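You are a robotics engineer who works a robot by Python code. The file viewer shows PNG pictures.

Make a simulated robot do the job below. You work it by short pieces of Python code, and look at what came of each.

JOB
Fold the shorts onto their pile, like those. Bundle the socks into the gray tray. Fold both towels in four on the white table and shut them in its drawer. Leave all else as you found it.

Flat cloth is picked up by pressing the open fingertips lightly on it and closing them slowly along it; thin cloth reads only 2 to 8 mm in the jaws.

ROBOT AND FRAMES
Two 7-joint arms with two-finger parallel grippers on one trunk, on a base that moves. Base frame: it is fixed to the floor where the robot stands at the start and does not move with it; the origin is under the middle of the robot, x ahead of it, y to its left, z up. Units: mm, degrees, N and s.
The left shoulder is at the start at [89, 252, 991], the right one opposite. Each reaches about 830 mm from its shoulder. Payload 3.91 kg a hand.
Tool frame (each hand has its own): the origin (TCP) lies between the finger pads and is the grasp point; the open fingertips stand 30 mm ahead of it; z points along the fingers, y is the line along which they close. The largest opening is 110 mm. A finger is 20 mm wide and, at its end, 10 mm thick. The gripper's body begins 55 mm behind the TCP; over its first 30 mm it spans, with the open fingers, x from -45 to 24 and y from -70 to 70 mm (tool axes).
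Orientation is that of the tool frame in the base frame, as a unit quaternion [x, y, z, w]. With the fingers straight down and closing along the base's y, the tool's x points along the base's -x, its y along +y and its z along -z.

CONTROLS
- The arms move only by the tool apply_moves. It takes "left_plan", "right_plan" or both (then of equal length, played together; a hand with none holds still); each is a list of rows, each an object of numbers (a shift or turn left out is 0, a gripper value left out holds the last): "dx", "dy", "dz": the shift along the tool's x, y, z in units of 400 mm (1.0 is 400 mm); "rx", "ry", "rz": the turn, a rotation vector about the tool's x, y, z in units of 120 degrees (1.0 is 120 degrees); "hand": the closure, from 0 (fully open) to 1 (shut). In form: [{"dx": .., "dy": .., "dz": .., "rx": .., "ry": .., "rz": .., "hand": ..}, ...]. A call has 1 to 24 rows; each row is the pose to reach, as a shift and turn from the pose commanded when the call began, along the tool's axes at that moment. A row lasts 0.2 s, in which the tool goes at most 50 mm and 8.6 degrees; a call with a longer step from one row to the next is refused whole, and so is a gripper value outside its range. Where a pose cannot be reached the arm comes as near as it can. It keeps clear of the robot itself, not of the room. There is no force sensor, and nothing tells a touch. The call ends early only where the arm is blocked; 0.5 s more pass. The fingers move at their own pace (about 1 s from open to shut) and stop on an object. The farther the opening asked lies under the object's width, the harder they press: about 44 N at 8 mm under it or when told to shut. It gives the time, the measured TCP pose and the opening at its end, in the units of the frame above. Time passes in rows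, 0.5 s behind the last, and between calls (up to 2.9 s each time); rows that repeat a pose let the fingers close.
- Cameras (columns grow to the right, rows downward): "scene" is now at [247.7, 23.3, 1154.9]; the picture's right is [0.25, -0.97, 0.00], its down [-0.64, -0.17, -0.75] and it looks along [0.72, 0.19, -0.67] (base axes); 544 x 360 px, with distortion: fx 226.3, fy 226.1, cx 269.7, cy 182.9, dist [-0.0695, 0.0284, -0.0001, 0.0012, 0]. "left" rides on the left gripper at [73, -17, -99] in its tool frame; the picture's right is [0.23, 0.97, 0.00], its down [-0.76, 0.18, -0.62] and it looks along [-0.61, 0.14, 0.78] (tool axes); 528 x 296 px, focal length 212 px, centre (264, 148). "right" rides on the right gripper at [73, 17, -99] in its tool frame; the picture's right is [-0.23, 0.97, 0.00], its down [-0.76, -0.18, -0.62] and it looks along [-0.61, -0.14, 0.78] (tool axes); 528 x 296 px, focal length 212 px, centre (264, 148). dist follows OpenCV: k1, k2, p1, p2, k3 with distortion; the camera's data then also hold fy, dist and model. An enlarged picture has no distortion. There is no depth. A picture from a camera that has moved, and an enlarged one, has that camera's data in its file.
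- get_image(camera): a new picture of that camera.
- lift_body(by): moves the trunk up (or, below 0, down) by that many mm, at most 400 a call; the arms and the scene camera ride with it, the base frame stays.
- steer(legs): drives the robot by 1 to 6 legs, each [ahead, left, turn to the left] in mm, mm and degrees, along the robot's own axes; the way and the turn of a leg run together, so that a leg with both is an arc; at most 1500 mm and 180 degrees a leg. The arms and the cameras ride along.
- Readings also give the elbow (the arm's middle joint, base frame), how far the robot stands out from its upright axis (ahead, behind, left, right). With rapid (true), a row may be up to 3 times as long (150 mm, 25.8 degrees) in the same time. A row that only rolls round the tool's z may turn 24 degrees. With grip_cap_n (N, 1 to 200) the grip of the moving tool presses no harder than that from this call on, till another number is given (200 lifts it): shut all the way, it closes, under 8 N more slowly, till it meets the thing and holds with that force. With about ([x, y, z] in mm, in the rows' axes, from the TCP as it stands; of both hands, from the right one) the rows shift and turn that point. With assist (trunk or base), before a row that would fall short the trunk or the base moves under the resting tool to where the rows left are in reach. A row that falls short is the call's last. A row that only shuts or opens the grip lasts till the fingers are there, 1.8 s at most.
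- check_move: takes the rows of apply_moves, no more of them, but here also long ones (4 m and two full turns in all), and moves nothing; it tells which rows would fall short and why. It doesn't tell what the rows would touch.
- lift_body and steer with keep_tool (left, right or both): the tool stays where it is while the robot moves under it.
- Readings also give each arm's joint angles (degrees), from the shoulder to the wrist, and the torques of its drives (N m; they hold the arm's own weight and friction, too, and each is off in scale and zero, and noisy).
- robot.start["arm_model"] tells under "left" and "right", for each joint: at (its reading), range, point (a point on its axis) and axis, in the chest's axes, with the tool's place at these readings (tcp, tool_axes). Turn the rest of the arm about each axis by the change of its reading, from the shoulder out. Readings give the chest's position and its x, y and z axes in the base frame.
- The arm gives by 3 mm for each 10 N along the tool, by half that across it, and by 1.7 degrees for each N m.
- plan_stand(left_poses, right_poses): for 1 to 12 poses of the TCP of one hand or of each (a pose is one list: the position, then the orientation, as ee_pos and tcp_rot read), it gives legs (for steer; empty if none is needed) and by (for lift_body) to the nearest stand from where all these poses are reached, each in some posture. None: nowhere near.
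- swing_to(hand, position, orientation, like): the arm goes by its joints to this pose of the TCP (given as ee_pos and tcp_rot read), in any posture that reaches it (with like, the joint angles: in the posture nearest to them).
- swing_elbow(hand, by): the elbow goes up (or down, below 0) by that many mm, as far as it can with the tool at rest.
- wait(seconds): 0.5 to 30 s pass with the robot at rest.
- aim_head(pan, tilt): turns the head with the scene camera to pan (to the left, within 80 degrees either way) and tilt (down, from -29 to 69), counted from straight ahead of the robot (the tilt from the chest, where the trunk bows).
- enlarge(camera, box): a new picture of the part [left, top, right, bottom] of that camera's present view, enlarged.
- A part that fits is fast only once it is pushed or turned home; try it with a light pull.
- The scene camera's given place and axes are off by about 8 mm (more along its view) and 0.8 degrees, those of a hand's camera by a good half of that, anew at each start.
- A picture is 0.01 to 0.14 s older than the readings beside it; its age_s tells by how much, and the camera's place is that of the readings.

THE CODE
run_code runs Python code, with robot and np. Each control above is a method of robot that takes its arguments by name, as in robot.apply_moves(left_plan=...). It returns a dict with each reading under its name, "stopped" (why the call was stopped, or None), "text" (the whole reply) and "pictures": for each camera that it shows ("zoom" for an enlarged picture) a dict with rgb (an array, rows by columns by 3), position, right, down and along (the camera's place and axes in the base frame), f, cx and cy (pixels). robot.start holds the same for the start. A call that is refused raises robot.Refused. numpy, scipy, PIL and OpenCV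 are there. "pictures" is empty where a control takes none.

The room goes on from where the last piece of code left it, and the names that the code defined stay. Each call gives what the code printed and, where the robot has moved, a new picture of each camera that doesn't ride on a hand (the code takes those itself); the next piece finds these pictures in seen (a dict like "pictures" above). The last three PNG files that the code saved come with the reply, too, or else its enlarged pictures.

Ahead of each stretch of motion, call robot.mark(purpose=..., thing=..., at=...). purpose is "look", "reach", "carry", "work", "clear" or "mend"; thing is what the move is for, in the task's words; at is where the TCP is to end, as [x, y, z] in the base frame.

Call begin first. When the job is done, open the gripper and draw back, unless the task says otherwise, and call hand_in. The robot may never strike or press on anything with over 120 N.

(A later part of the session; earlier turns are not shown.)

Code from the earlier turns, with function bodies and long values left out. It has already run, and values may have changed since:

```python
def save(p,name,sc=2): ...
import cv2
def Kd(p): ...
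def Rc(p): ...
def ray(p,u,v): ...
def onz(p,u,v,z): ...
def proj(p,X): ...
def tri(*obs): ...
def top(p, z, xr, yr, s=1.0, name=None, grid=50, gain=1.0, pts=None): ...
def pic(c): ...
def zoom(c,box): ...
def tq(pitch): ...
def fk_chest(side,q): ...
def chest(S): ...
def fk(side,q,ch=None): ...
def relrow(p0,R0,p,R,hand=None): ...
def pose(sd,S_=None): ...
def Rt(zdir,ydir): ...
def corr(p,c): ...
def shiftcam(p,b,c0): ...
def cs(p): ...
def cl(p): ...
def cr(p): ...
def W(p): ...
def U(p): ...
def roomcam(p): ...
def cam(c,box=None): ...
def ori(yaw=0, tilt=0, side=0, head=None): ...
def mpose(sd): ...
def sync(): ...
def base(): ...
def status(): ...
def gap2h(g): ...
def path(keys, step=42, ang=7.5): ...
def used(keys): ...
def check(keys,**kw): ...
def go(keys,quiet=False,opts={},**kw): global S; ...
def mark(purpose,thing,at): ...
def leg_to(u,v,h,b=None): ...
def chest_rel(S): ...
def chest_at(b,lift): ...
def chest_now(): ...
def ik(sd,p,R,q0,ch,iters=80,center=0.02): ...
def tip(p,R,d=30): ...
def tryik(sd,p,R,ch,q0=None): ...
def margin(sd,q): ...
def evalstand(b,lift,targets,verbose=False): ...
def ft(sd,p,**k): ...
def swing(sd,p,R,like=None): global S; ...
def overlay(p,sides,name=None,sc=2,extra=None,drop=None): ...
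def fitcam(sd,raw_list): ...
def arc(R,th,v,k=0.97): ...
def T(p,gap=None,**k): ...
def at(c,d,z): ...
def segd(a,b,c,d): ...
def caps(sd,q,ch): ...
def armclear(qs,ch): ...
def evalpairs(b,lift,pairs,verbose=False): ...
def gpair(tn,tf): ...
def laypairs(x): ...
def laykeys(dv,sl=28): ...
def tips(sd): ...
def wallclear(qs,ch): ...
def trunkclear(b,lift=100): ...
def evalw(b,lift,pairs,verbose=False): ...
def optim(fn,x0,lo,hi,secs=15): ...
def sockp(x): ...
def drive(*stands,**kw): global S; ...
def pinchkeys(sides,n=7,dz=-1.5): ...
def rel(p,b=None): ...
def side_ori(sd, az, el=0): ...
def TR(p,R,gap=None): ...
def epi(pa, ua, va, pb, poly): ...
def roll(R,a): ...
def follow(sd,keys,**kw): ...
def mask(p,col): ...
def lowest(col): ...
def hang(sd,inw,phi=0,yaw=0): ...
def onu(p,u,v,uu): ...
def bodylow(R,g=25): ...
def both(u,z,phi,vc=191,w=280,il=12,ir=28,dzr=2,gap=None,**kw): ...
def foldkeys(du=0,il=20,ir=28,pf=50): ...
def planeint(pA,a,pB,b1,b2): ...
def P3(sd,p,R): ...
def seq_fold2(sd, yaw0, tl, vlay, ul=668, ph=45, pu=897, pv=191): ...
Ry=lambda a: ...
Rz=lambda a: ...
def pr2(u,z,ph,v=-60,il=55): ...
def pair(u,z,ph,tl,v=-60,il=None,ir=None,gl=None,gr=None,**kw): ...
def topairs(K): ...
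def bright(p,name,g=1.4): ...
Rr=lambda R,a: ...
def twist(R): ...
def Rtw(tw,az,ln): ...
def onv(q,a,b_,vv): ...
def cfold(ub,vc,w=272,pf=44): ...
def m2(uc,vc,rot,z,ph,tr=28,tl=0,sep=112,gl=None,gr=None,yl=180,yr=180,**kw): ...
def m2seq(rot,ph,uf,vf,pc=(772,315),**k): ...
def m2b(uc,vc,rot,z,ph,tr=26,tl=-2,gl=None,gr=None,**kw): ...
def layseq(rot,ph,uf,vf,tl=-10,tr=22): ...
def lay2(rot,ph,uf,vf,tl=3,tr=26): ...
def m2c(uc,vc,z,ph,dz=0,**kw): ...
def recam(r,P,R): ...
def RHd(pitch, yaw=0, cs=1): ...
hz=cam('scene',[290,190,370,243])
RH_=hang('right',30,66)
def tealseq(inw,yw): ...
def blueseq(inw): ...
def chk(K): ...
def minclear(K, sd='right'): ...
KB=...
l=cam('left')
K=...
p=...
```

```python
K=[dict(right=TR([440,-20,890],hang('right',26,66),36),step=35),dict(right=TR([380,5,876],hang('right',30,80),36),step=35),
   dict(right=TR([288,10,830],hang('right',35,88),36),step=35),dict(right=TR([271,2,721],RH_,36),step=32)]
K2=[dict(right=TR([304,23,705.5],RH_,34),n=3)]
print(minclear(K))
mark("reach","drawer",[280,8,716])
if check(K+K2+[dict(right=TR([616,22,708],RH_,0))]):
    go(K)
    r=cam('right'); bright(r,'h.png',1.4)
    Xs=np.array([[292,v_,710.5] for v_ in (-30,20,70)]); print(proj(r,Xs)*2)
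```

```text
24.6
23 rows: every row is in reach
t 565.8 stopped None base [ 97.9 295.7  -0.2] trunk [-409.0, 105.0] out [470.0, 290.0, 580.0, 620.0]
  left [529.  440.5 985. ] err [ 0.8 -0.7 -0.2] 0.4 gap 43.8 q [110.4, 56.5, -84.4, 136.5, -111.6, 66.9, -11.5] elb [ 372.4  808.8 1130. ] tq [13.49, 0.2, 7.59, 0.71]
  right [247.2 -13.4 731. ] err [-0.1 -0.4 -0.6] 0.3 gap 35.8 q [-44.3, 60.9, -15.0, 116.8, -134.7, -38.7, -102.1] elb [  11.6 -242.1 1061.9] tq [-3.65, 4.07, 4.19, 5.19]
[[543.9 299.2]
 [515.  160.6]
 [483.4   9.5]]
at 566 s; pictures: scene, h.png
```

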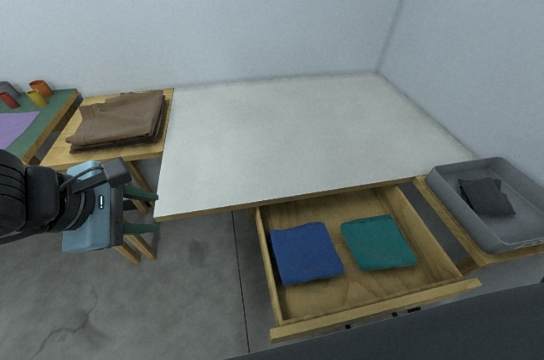

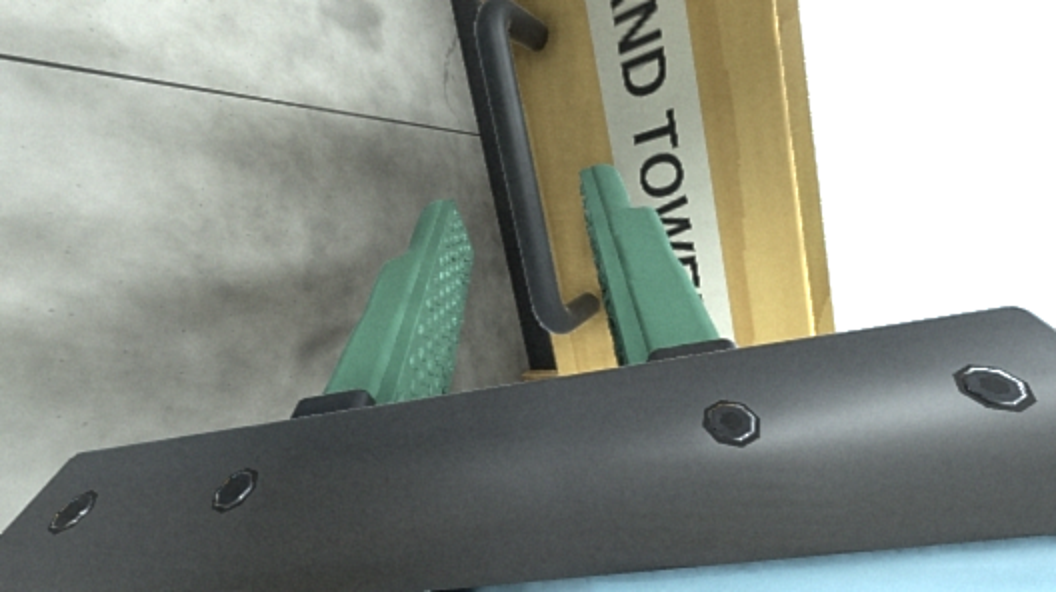

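```python
go(K2+[dict(right=TR([304,23,705.5],RH_,0),n=3)])
mark("work","drawer",[593,7,718])
go([dict(right=TR([330,23,705.5],RH_,0),n=2),dict(right=TR([570,22,707.5],RH_,0),step=24),dict(right=TR([603,22,708],RH_,0),n=3),dict(right=TR([617,22,708],RH_,0),n=3)])
r=cam('right'); bright(r,'h.png',1.3)
p=cam('scene',[230,165,430,260]); bright(p,'s.png',1.5)
```

```text
t 568.0 stopped None base [ 97.9 295.7  -0.2] trunk [-409.0, 105.0] out [470.0, 290.0, 580.0, 610.0]
  left [529.  440.5 985. ] err [ 0.8 -0.7 -0.2] 0.4 gap 43.8 q [110.4, 56.5, -84.4, 136.5, -111.6, 67.0, -11.5] elb [ 372.4  808.8 1130. ] tq [13.55, 0.13, 7.46, 0.74]
  right [280.1   7.7 715.4] err [-0.1 -0.3 -0.7] 0.3 gap 11.8 q [-34.9, 56.9, -18.2, 116.6, -134.2, -30.5, -102.6] elb [   9.1 -228.7 1028.9] tq [-1.94, 4.62, 5.21, 6.26]
t 572.2 stopped None base [ 97.8 295.7  -0.2] trunk [-409.0, 105.0] out [520.0, 290.0, 580.0, 590.0]
  left [528.2 440.4 985.5] err [-0.  -0.8  0.3] 0.4 gap 43.8 q [110.4, 56.5, -84.4, 136.5, -111.6, 67.0, -11.5] elb [ 372.4  808.8 1130. ] tq [13.34, 0.64, 7.46, 0.6]
  right [589.4   6.3 718.8] err [-3.9 -0.7  0.2] 0.5 gap 11.8 q [32.4, 54.8, -45.7, 95.7, -126.5, -5.0, -84.3] elb [ 205.1 -215.7  940.9] tq [15.73, 9.11, 13.66, 6.14]
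at 572 s; pictures: scene, h.png, s.png
```

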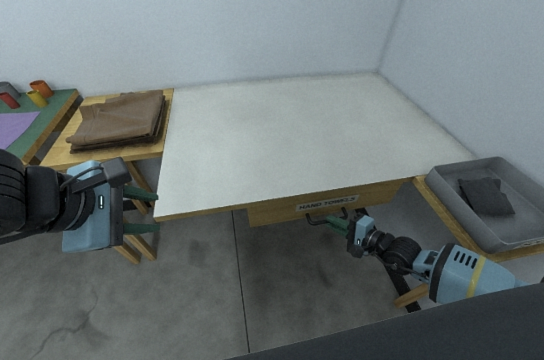

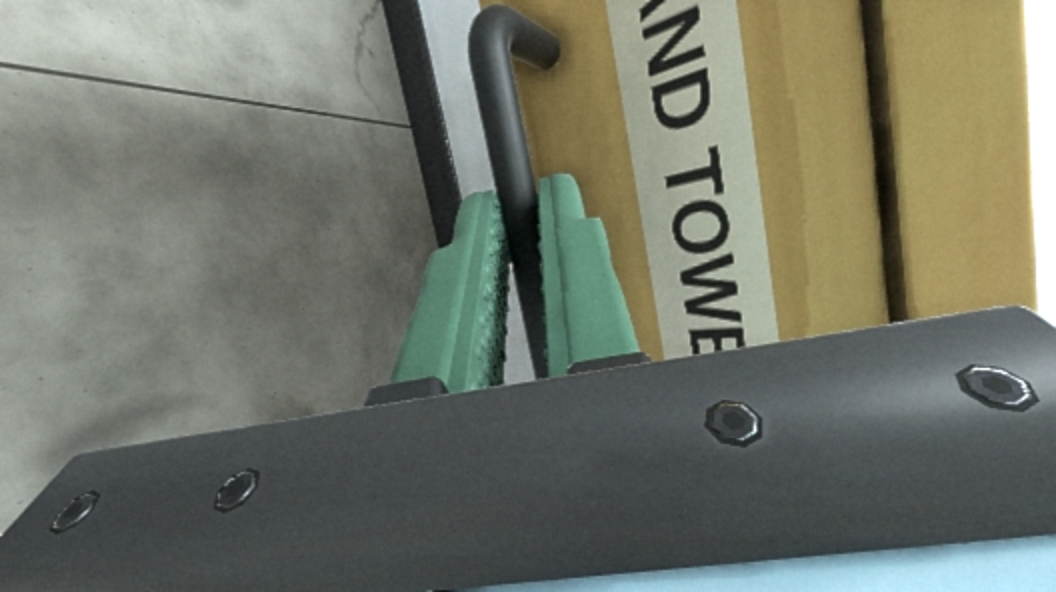

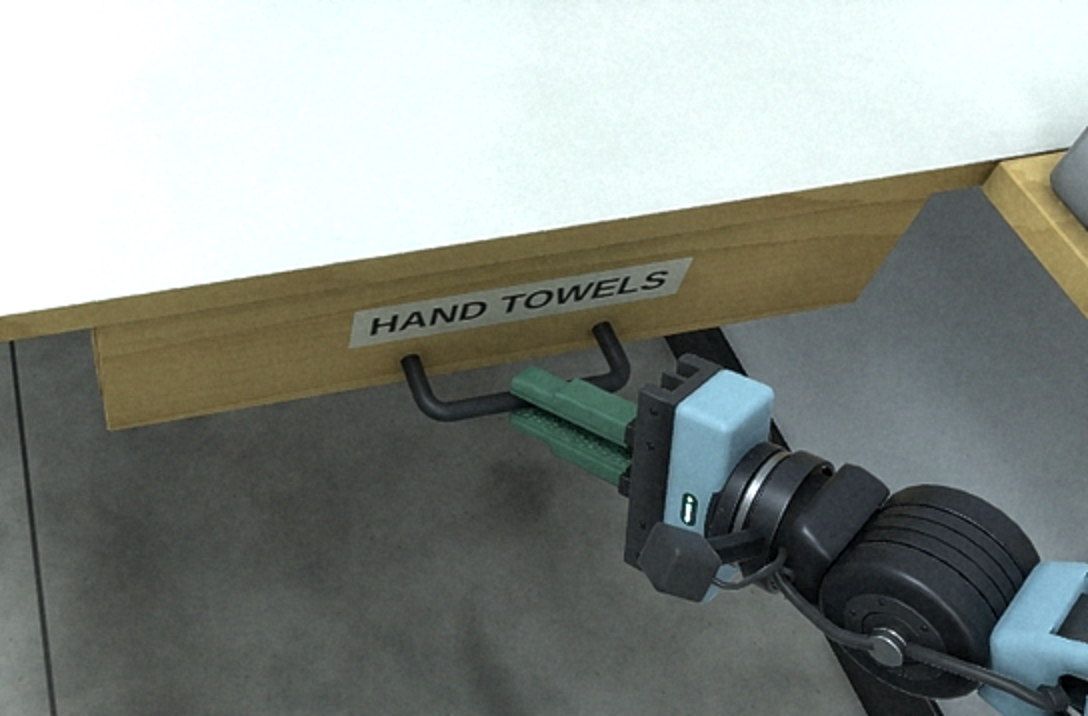

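```python
go([dict(right=TR([620.5,22,708],RH_,0),n=2)])
r=cam('right'); bright(r,'h.png',1.3)
K=[dict(right=TR([616,22,708],RH_,40),n=3),dict(right=TR([572,-2,724],RH_,50),n=3),dict(right=TR([500,-20,780],hang('right',30,62),110),left=TR([520,430,960],hang('left',22,25),110),n=5)]
mark("clear","drawer",[477,-35,792])
if check(K):
    go(K)
    p=cam('scene'); bright(p,'s.png',1.2)
    r=cam('right'); bright(r,'l.png',1.3)
```

```text
t 572.7 stopped None base [ 97.8 295.7  -0.2] trunk [-409.0, 105.0] out [520.0, 290.0, 580.0, 590.0]
  left [527.5 440.4 985.7] err [-0.7 -0.8  0.5] 0.3 gap 43.8 q [110.4, 56.5, -84.4, 136.5, -111.6, 66.9, -11.5] elb [ 372.4  808.8 1130. ] tq [13.62, 0.18, 7.47, 0.62]
  right [589.5   6.2 718.9] err [-7.3 -0.8  0.3] 0.5 gap 11.8 q [32.9, 54.9, -46.2, 95.6, -126.4, -5.2, -84.1] elb [ 206.2 -215.7  941.9] tq [18.38, 8.7, 16.26, 4.7]
11 rows: every row is in reach
t 576.1 stopped None base [ 97.9 295.7  -0.2] trunk [-409.0, 105.0] out [480.0, 290.0, 580.0, 640.0]
  left [508.9 440.9 985. ] err [ 0.7 -0.4 -0.2] 0.2 gap 110.0 q [110.0, 57.5, -84.0, 140.5, -113.1, 68.2, -8.1] elb [ 367.5  812.2 1128.9] tq [13.08, 0.04, 7.21, 0.63]
  right [476.9 -34.9 791.3] err [-0.2  0.1 -0.9] 0.4 gap 110.0 q [-13.0, 67.6, -6.3, 120.6, -115.8, -2.8, -92.4] elb [ 101.8 -261.3 1026.9] tq [4.22, 9.47, 10.27, 5.46]
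at 576 s; pictures: scene, h.png, s.png, l.png
```

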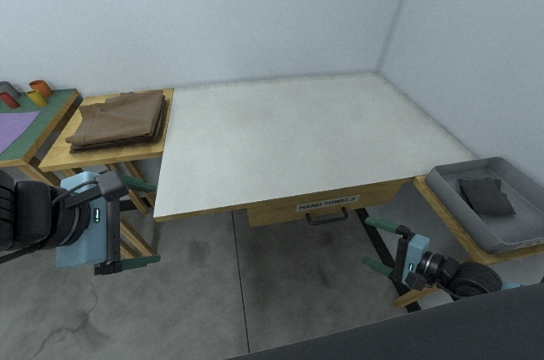

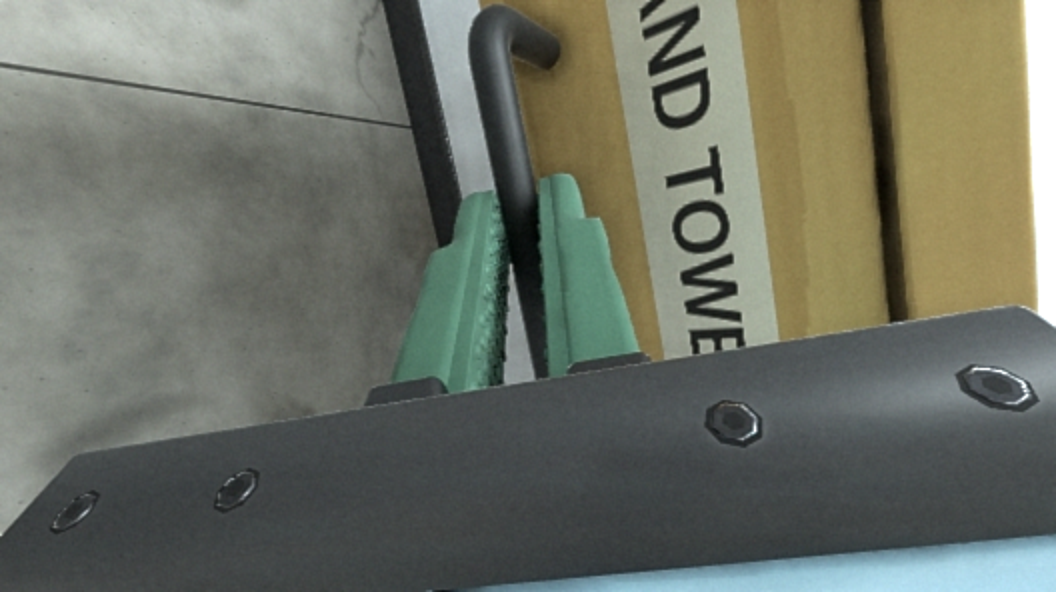

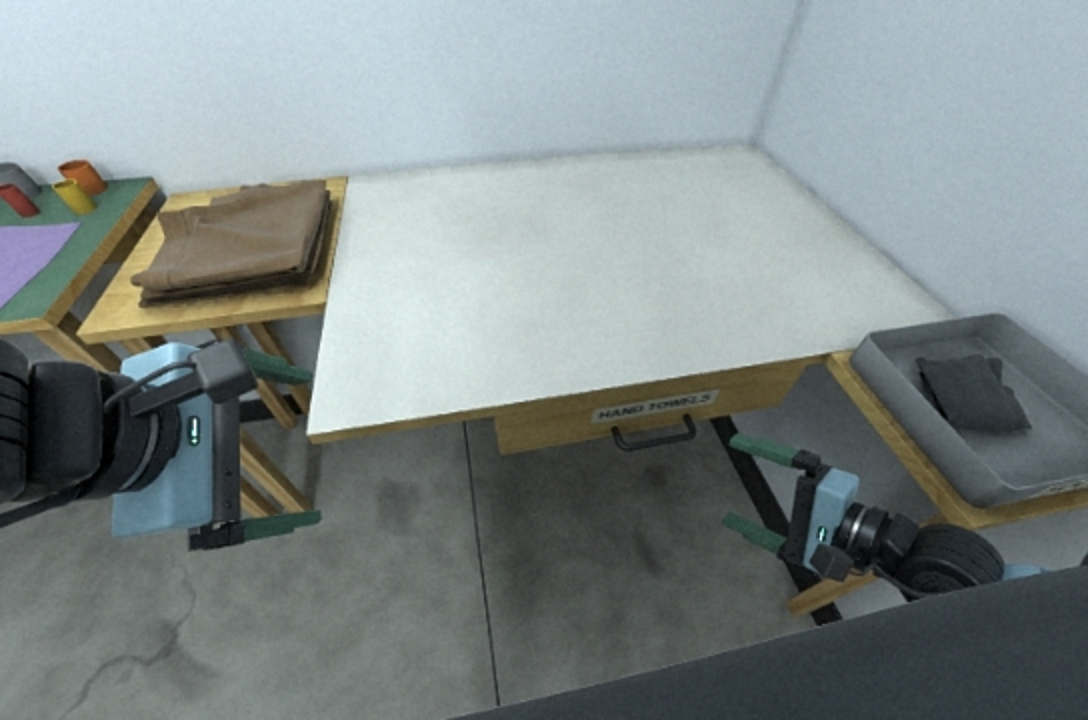

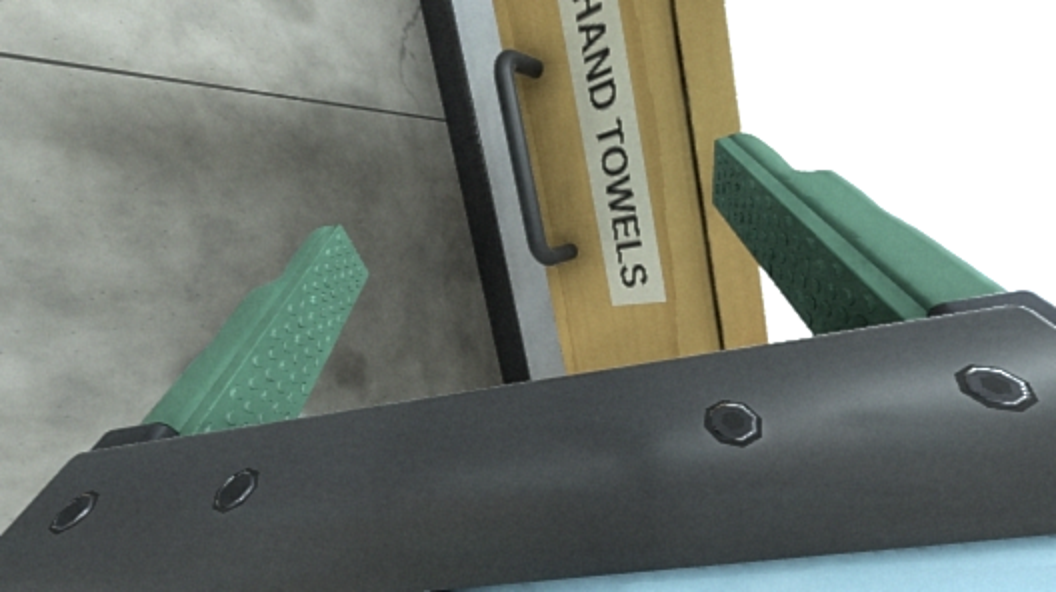

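```python
h2=cam('scene',[290,190,370,243])
g=lambda q:cv2.cvtColor(q['rgb'],cv2.COLOR_RGB2GRAY).astype(np.float32)[20:170,30:480]
print('drawer front shift vs before opening (zoom px):',cv2.phaseCorrelate(g(hz),g(h2)))
bright(h2,'h.png',1.5)
p=cam('scene',[420,150,544,250]); bright(p,'s.png',1.7)
p=cam('scene',[40,75,200,181]); bright(p,'l.png',1.4)
```

```text
drawer front shift vs before opening (zoom px): ((-0.4777977838309653, 0.17662058876911146), 0.9879808469419126)
at 576 s; pictures: h.png, s.png, l.png
```

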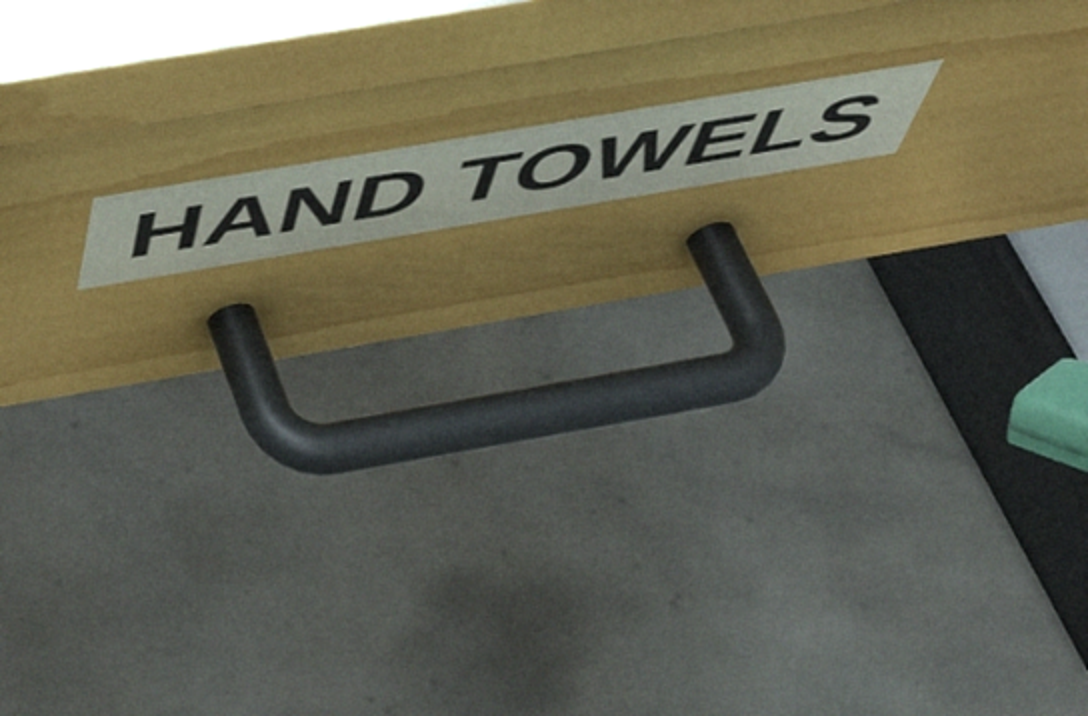

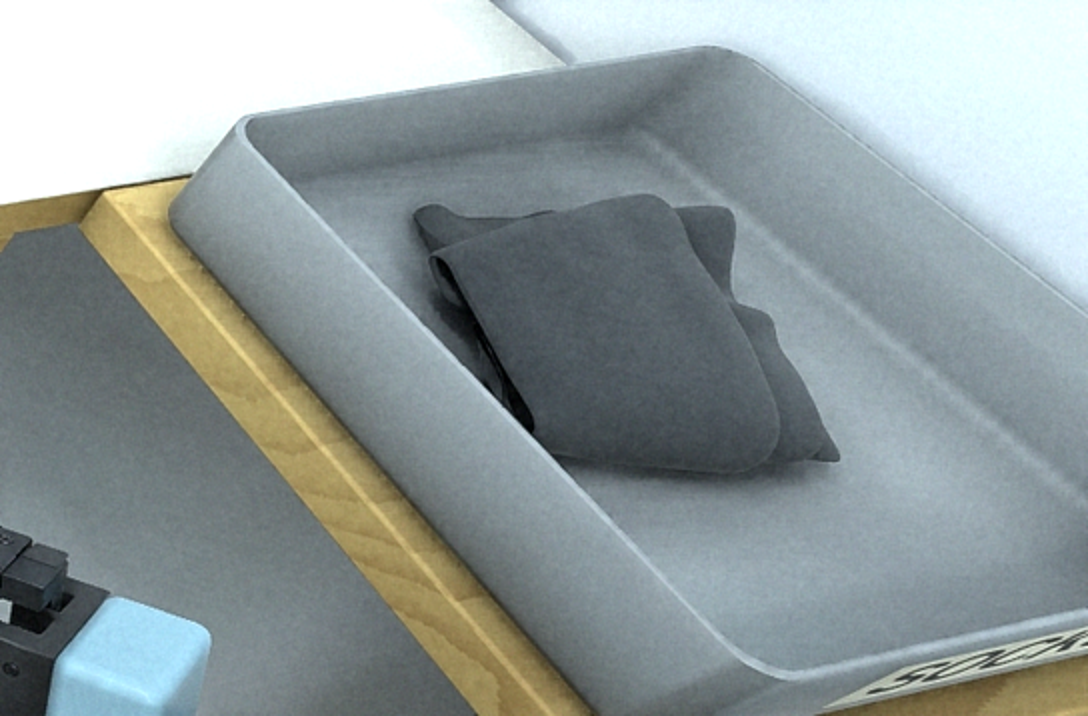

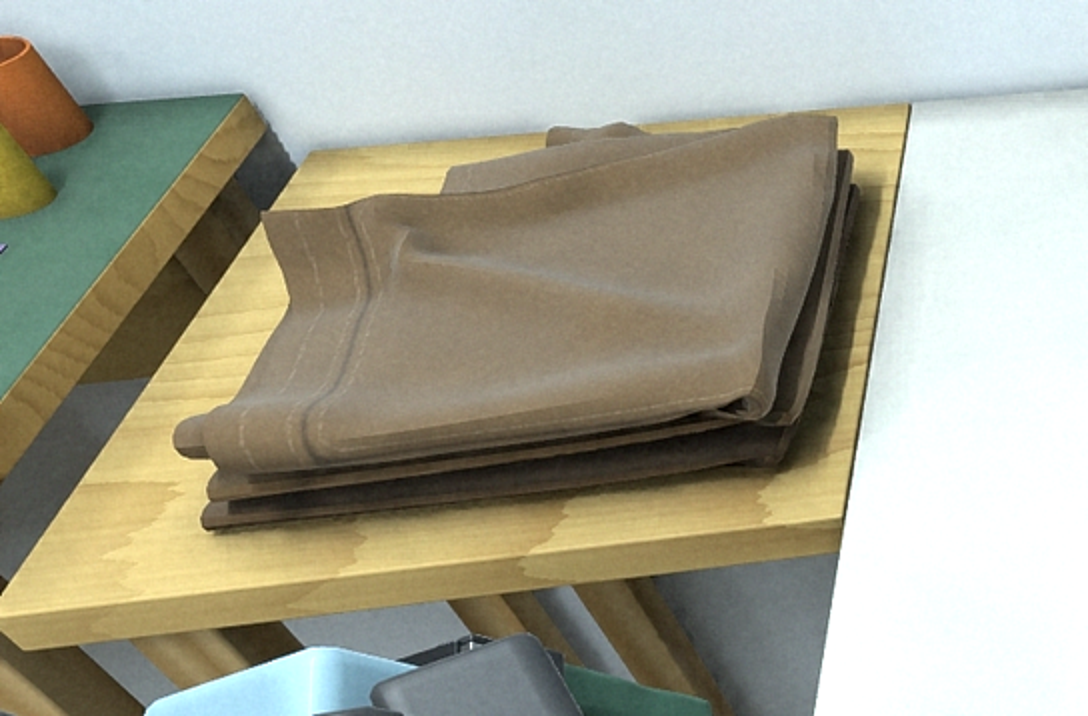

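Request:
hand_in()

```text
Handed in.
```

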